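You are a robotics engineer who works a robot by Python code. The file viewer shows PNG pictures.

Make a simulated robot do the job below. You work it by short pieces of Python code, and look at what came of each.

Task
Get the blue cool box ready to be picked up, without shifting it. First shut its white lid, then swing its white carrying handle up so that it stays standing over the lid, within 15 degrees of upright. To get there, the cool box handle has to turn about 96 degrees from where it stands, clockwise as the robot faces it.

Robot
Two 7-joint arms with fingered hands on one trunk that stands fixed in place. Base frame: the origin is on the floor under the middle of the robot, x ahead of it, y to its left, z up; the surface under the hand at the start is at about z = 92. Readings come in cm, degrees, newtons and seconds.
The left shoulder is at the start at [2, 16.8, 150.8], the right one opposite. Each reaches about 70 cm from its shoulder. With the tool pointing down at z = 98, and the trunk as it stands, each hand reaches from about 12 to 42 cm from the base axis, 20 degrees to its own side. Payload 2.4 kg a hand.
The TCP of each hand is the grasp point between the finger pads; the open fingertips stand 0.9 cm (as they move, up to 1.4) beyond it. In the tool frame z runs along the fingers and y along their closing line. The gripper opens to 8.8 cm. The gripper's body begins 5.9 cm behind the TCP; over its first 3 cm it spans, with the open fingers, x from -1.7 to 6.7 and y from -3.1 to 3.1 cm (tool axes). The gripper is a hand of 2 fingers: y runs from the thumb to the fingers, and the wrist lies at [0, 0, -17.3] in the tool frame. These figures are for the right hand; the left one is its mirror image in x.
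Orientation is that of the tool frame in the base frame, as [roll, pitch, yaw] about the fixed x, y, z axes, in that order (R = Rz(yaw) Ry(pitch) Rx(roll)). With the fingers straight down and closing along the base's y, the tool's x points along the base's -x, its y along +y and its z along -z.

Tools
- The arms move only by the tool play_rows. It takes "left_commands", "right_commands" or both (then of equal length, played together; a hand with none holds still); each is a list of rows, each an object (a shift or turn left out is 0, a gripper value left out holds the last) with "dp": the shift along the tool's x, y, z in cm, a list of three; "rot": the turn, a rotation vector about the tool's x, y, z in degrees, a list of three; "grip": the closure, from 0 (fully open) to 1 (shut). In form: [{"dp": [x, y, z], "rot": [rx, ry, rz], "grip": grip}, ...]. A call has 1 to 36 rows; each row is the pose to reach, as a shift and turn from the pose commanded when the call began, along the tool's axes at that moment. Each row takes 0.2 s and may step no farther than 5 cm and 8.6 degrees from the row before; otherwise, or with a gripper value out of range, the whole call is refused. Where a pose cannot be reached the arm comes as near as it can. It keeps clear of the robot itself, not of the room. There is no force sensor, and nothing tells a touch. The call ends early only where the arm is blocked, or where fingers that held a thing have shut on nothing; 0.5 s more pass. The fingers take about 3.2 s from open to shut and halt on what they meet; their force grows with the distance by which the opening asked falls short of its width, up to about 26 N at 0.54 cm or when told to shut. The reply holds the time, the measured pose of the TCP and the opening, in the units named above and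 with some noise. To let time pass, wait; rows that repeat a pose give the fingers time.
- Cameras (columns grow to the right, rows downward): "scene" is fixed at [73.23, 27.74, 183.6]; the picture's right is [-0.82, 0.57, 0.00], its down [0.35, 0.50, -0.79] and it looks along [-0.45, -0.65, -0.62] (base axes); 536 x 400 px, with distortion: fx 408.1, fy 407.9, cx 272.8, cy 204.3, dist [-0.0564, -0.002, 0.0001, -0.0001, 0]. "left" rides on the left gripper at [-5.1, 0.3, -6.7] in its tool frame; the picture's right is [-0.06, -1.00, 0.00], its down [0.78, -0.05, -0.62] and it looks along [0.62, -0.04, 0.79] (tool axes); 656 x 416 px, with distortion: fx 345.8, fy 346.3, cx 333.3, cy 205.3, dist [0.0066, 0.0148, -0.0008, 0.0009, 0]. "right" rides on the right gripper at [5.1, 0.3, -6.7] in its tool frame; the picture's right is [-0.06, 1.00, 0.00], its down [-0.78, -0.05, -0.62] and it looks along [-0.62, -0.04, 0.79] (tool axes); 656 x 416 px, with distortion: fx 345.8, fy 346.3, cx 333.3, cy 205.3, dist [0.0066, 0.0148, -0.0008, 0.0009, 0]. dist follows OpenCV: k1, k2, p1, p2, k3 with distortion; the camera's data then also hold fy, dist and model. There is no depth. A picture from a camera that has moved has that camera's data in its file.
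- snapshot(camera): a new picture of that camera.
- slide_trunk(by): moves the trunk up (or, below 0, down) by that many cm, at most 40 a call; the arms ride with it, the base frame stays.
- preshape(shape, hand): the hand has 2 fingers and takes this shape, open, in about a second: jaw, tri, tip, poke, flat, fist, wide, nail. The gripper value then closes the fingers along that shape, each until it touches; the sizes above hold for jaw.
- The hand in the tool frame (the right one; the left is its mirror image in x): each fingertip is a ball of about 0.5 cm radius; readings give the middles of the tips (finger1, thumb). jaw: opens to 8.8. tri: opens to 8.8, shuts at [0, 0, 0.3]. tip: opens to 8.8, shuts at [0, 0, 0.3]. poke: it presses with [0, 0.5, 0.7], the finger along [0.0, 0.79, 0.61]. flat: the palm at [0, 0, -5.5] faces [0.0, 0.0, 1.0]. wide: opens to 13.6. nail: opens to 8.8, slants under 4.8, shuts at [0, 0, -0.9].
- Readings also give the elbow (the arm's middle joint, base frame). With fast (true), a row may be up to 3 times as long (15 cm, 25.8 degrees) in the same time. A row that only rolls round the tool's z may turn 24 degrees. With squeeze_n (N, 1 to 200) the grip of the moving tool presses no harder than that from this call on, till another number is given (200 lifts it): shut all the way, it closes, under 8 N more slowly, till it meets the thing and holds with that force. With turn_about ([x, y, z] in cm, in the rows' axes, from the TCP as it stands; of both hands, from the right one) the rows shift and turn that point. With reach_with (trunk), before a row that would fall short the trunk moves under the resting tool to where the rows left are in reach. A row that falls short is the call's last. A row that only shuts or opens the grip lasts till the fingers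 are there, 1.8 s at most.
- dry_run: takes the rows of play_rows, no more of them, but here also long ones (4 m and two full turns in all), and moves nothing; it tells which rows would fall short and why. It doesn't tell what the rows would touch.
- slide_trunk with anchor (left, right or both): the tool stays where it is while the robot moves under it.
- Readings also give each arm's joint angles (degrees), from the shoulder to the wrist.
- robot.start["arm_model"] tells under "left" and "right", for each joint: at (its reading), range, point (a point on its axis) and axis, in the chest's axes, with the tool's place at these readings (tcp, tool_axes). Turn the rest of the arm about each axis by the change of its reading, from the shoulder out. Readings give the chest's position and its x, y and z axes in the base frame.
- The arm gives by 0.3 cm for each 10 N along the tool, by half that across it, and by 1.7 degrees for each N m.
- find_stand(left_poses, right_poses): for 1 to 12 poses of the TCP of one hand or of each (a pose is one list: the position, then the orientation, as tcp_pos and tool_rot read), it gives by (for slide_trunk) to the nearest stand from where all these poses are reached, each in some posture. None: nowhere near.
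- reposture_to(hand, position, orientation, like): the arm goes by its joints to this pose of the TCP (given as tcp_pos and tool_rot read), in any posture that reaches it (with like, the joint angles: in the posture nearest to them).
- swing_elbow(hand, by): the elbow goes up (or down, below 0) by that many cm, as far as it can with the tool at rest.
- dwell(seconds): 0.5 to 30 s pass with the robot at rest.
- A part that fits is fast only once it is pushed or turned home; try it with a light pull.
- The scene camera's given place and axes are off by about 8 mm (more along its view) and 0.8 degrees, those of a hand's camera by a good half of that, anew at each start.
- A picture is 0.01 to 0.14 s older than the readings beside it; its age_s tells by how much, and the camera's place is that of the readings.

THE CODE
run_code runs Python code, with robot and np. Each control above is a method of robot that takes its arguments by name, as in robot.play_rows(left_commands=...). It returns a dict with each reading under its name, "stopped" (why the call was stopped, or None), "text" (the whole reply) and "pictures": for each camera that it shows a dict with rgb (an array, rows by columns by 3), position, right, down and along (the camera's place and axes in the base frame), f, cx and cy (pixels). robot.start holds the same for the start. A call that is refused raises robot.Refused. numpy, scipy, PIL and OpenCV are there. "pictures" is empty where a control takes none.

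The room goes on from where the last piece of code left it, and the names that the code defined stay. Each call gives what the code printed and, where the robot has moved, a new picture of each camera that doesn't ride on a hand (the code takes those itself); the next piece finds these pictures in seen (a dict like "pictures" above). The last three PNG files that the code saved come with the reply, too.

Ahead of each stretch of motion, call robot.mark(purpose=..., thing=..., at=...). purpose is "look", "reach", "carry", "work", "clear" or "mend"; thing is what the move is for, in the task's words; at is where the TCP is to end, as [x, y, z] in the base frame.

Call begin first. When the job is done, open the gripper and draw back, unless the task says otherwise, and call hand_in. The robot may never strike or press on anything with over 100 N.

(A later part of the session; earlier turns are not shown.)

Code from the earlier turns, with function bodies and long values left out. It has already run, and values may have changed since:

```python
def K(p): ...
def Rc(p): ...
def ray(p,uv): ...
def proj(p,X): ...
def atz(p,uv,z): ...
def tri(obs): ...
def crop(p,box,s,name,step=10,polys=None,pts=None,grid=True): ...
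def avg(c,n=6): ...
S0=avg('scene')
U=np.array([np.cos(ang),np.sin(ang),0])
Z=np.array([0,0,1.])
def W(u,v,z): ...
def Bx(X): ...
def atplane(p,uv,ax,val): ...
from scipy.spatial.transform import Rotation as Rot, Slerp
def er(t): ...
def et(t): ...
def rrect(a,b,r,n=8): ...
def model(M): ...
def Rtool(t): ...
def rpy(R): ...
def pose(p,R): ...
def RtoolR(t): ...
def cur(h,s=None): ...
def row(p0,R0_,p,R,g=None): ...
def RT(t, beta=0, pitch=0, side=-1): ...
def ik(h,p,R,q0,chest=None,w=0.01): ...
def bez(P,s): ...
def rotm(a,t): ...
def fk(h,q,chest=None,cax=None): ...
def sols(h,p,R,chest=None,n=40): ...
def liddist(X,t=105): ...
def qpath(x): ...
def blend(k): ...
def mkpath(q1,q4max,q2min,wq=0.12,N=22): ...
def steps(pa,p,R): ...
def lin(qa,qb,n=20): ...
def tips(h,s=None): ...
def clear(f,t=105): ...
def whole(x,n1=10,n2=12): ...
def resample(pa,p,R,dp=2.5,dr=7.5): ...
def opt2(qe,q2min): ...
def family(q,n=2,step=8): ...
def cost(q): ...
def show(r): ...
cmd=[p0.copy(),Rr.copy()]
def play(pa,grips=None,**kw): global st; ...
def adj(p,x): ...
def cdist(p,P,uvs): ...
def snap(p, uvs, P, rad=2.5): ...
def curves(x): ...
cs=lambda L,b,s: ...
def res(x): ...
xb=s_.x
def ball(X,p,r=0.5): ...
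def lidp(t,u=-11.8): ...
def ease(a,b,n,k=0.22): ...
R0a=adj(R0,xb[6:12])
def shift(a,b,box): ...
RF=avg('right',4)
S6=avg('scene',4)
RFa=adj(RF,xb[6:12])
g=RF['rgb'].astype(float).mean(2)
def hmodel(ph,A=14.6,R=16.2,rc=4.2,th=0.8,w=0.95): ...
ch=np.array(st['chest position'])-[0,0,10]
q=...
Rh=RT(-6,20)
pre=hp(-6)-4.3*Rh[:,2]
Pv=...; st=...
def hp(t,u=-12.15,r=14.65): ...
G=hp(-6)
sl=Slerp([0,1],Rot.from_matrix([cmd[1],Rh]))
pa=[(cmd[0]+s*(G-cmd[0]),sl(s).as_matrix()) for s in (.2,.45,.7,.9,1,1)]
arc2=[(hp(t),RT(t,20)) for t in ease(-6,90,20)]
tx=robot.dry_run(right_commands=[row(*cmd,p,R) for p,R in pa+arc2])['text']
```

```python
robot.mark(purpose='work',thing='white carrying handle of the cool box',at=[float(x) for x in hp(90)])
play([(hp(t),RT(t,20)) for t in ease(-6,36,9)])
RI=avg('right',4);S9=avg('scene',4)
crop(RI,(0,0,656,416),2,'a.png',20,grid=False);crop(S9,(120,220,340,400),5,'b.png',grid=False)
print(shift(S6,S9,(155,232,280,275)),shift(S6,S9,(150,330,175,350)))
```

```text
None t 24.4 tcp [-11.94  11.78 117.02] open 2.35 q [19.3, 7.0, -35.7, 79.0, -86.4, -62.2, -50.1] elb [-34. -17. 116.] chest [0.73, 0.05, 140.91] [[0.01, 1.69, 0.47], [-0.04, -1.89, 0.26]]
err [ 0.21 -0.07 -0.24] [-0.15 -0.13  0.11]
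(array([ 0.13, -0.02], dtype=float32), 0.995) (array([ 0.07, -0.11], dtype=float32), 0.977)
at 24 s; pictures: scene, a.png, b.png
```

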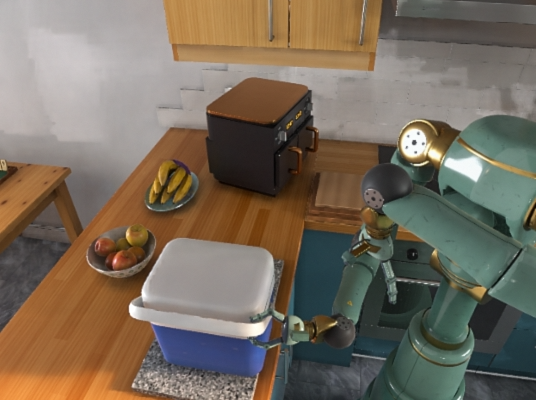

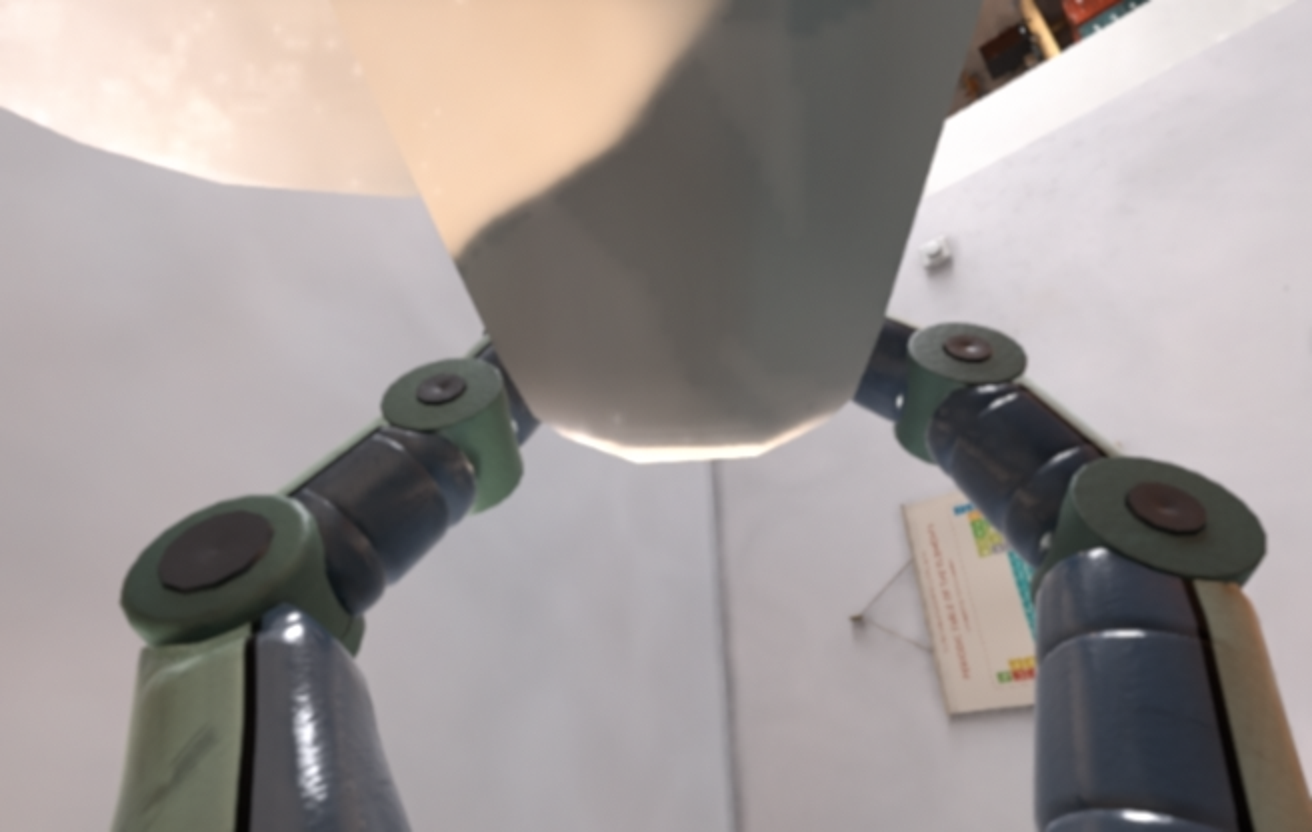

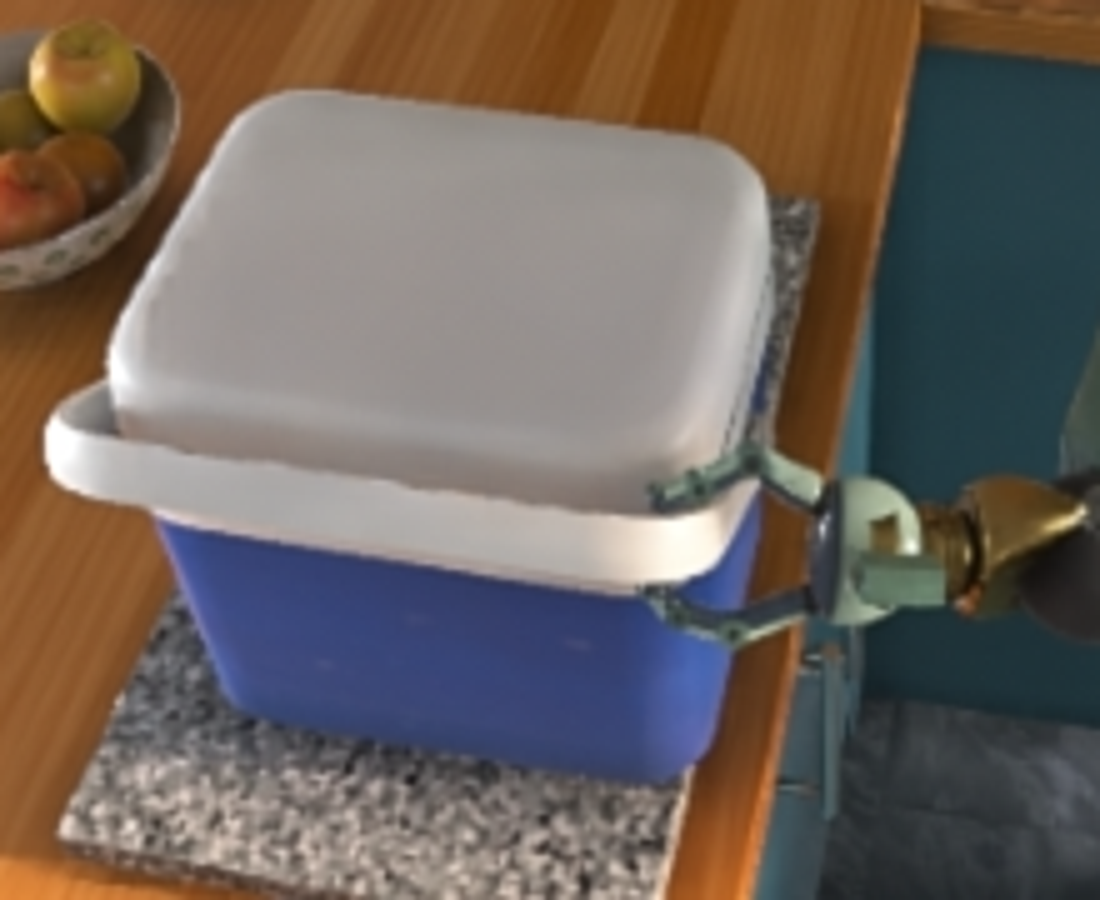

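```python
pa=[(hp(t,r=14.65+0.15*(t-36)/55),RT(t,20)) for t in ease(36,91,12)]
tx=robot.dry_run(right_commands=[row(*cmd,p,R) for p,R in pa])['text'];print(tx,steps(pa,*cmd))
if tx.startswith('every'):
    play(pa)
    RJ=avg('right',4);S10=avg('scene',4);Pv=W(0.28,0,108.65)
    crop(RJ,(0,0,656,416),2,'a.png',20,grid=False);crop(adj(S10,xb[:6]),(120,200,340,400),5,'b.png',grid=False,polys=hmodel(90,14.35,16.0,w=1.2)[:2])
    print(shift(S9,S10,(148,338,245,380)),shift(S6,S10,(140,300,250,345)))
```

```text
every row is in reach
right fingertips at the last pose, as now bent (base frame): [[42.6, -21.2, 123.4], [40.1, -23.6, 123.3]] (np.float64(1.4), np.float64(5.4))
None t 28.0 tcp [-11.93  -0.4  123.29] open 2.56 q [6.7, 14.7, -27.5, 104.0, -91.0, -73.1, -6.1] elb [-35. -24. 115.] chest [0.53, 0.05, 140.92] [[-0.02, 1.74, 0.37], [-0.04, -1.89, 0.26]]
err [ 0.22 -0.14 -0.16] [0.13 0.22 0.01]
(array([0.  , 0.02], dtype=float32), 0.999) (array([0.02, 0.1 ], dtype=float32), 0.982)
at 28 s; pictures: scene, a.png, b.png
```

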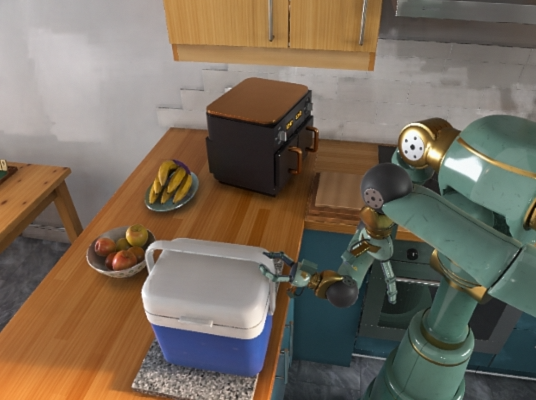

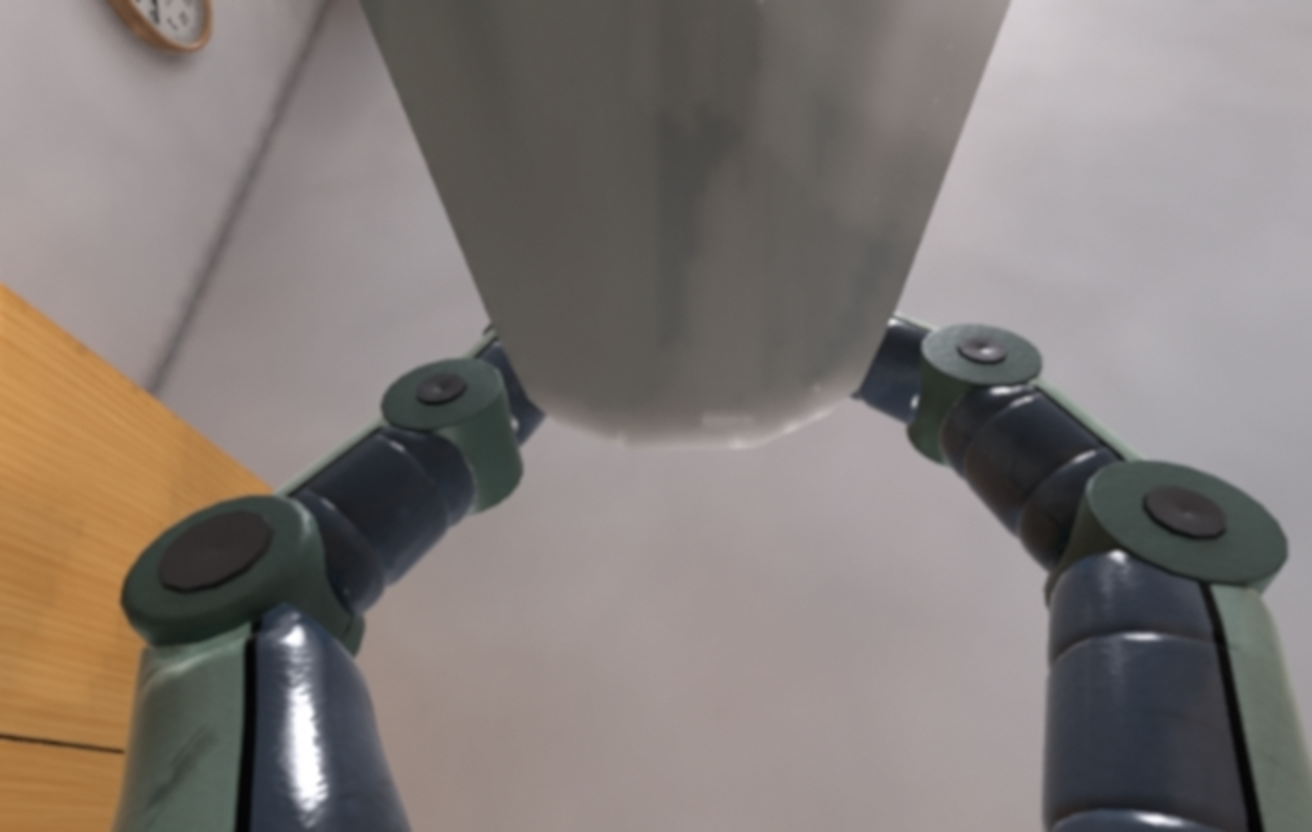

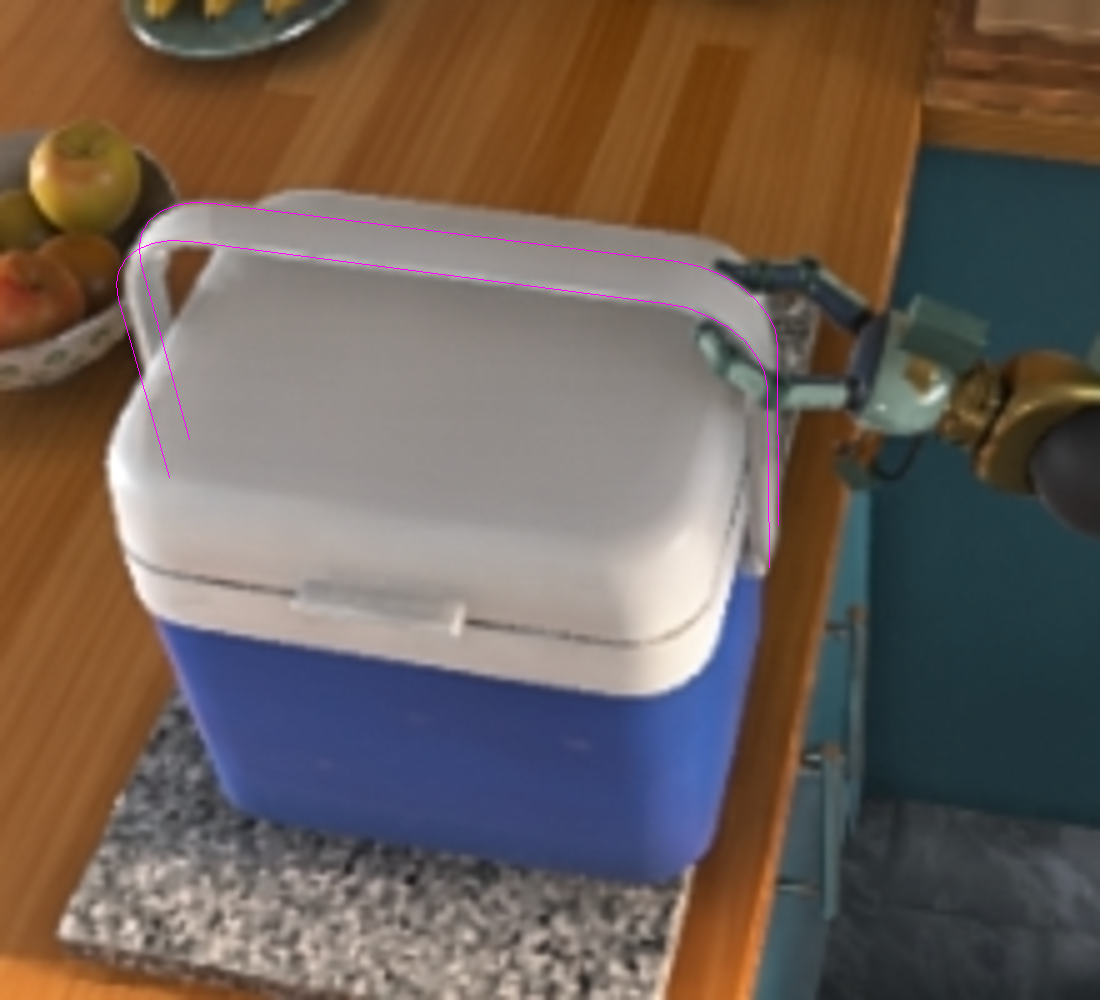

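```python
out=cmd[0]-11*U-1.5*Z
robot.mark(purpose='clear',thing='white carrying handle of the cool box',at=[float(x) for x in out])
play([(cmd[0].copy(),cmd[1].copy())],0.40)
RK=avg('right',4);S11=avg('scene',4)
crop(RK,(0,0,656,416),2,'a.png',20,grid=False)
print(shift(S10,S11,(140,236,175,275)))
```

```text
None t 28.7 tcp [-12.01  -0.41 123.17] open 5.14 q [6.6, 14.6, -27.6, 103.9, -91.1, -73.2, -6.0] elb [-35. -24. 115.] chest [0.53, 0.05, 140.92] [[-0.05, 3.13, 0.32], [0.0, -3.18, 0.27]]
err [ 0.14 -0.15 -0.28] [ 0.12  0.22 -0.03]
(array([-0.  ,  0.02], dtype=float32), 1.0)
at 29 s; pictures: scene, a.png
```

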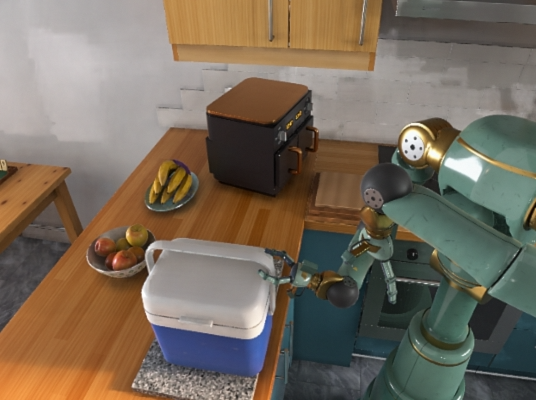

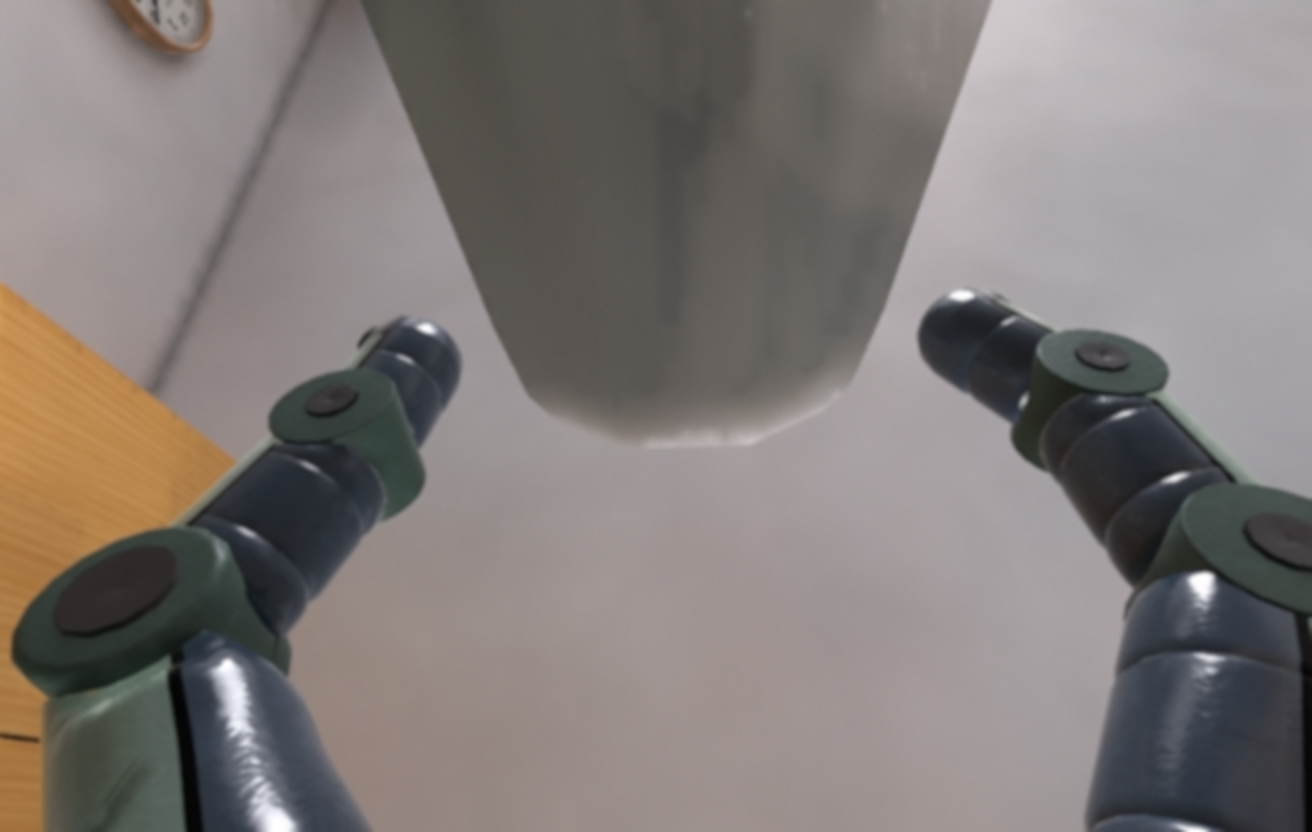

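```python
out=cmd[0]-13*U-2*Z
S_=ease(0,1,8);pa=[(cmd[0]+s*(out-cmd[0]),cmd[1].copy()) for s in S_]
tx=robot.dry_run(right_commands=[row(*cmd,p,R) for p,R in pa])['text'];print(tx)
if tx.startswith('every'):
    robot.mark(purpose='clear',thing='white carrying handle of the cool box',at=[float(x) for x in out])
    play(pa,list(np.linspace(.35,0,8)))
    S12=avg('scene',4);RL0=avg('right',2)
    robot.dwell(seconds=1.5)
    RL=avg('right',4);S13=avg('scene',4)
    crop(adj(RL,xb[6:12]),(0,0,656,416),2,'a.png',20,grid=False,polys=hmodel(90,14.35,16.0,w=1.2)[:2]);crop(adj(S13,xb[:6]),(120,200,340,400),5,'b.png',grid=False,polys=hmodel(90,14.35,16.0,w=1.2)[:2])
    print('handle drift',shift(S10,S13,(140,236,175,275)),shift(S12,S13,(140,236,175,275)),'box',shift(S6,S13,(140,300,250,345)),'board',shift(S0,S13,(130,378,260,399)))
    X=atplane(adj(S13,xb[:6]),(160,244.3),2,124.6);print('bar',X,'angle from upright',np.degrees(np.arctan2(X[1],X[2]-108.65)))
```

```text
every row is in reach
right fingertips at the last pose, as now bent (base frame): [[34.4, -10.9, 121.5], [29.9, -15.3, 121.3]]
None t 30.8 tcp [-24.85  -0.12 121.36] open 8.83 q [-4.7, 6.1, -41.3, 108.5, -108.0, -84.3, -8.0] elb [-43. -25. 114.] chest [0.48, 0.09, 140.92] [[0.02, 5.0, 0.29], [0.0, -5.01, 0.3]]
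err [ 0.3   0.14 -0.09] [ 0.12  0.22 -0.03]
handle drift (array([0.02, 0.02], dtype=float32), 0.999) (array([-0.,  0.], dtype=float32), 1.0) box (array([0.01, 0.07], dtype=float32), 0.982) board (array([-0.01,  0.02], dtype=float32), 0.996)
bar [ 10.4    0.04 124.6 ] angle from upright 0.16068741736346087
at 32 s; pictures: scene, a.png, b.png
```

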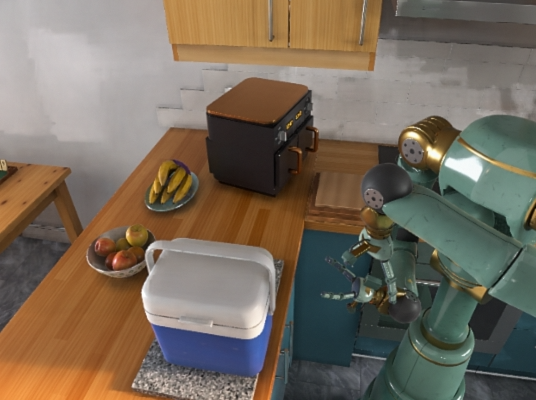

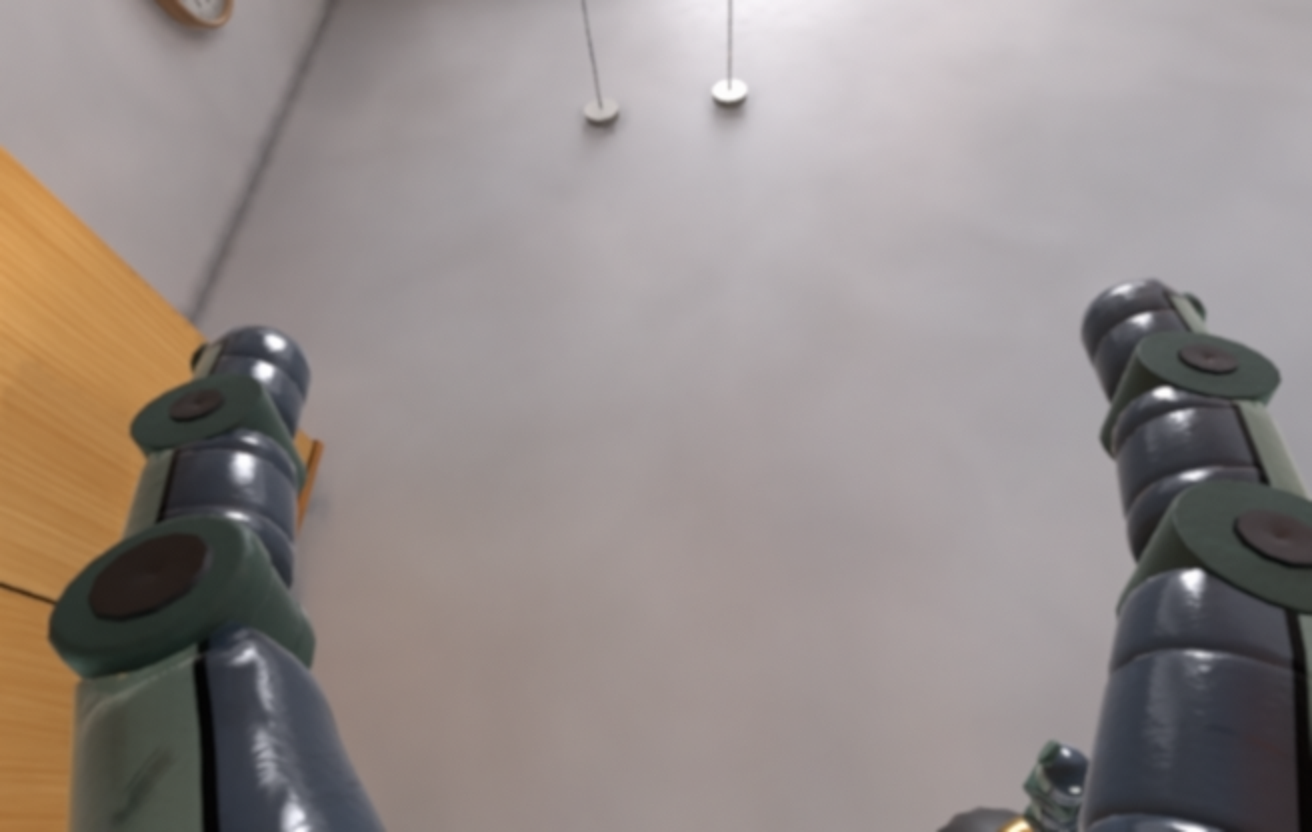

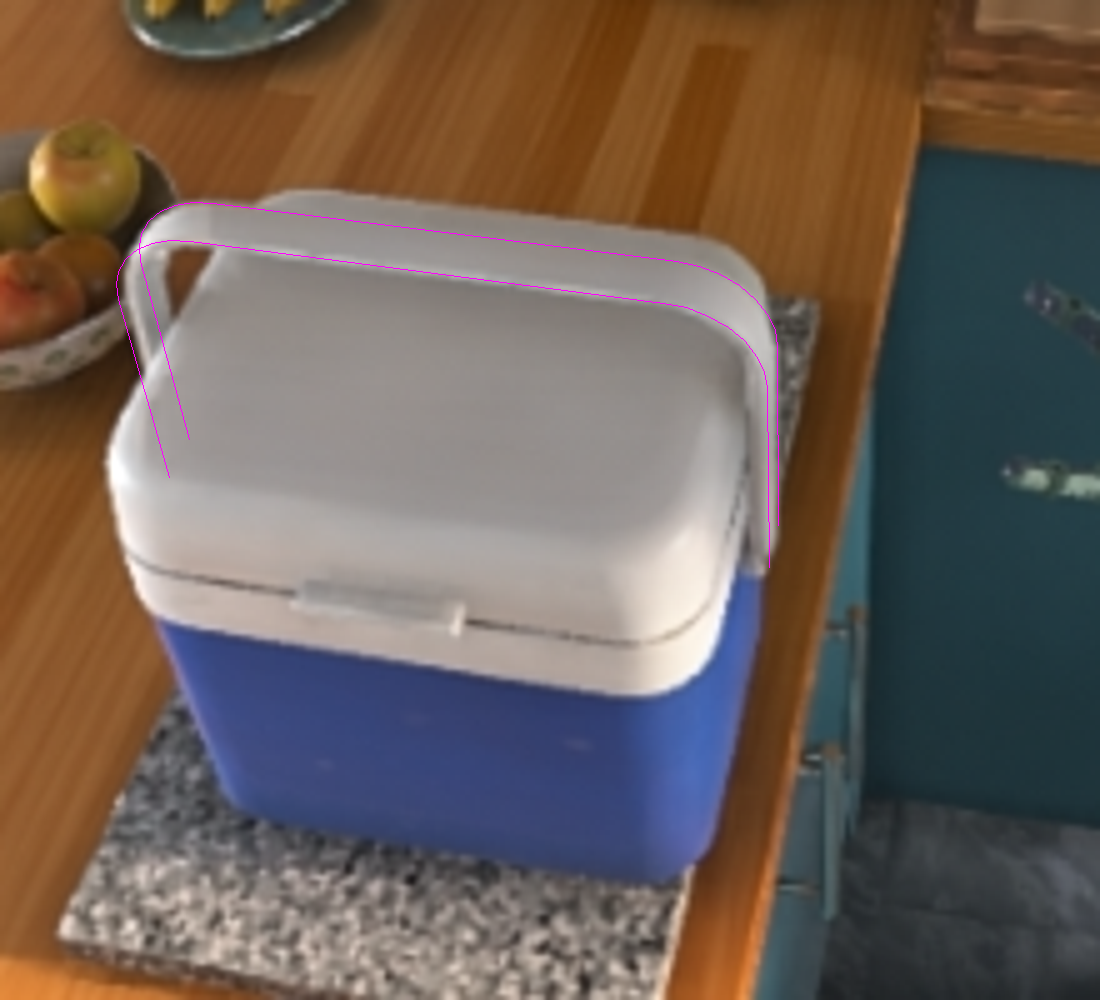

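Request:
hand_in()

```text
Handed in.
```

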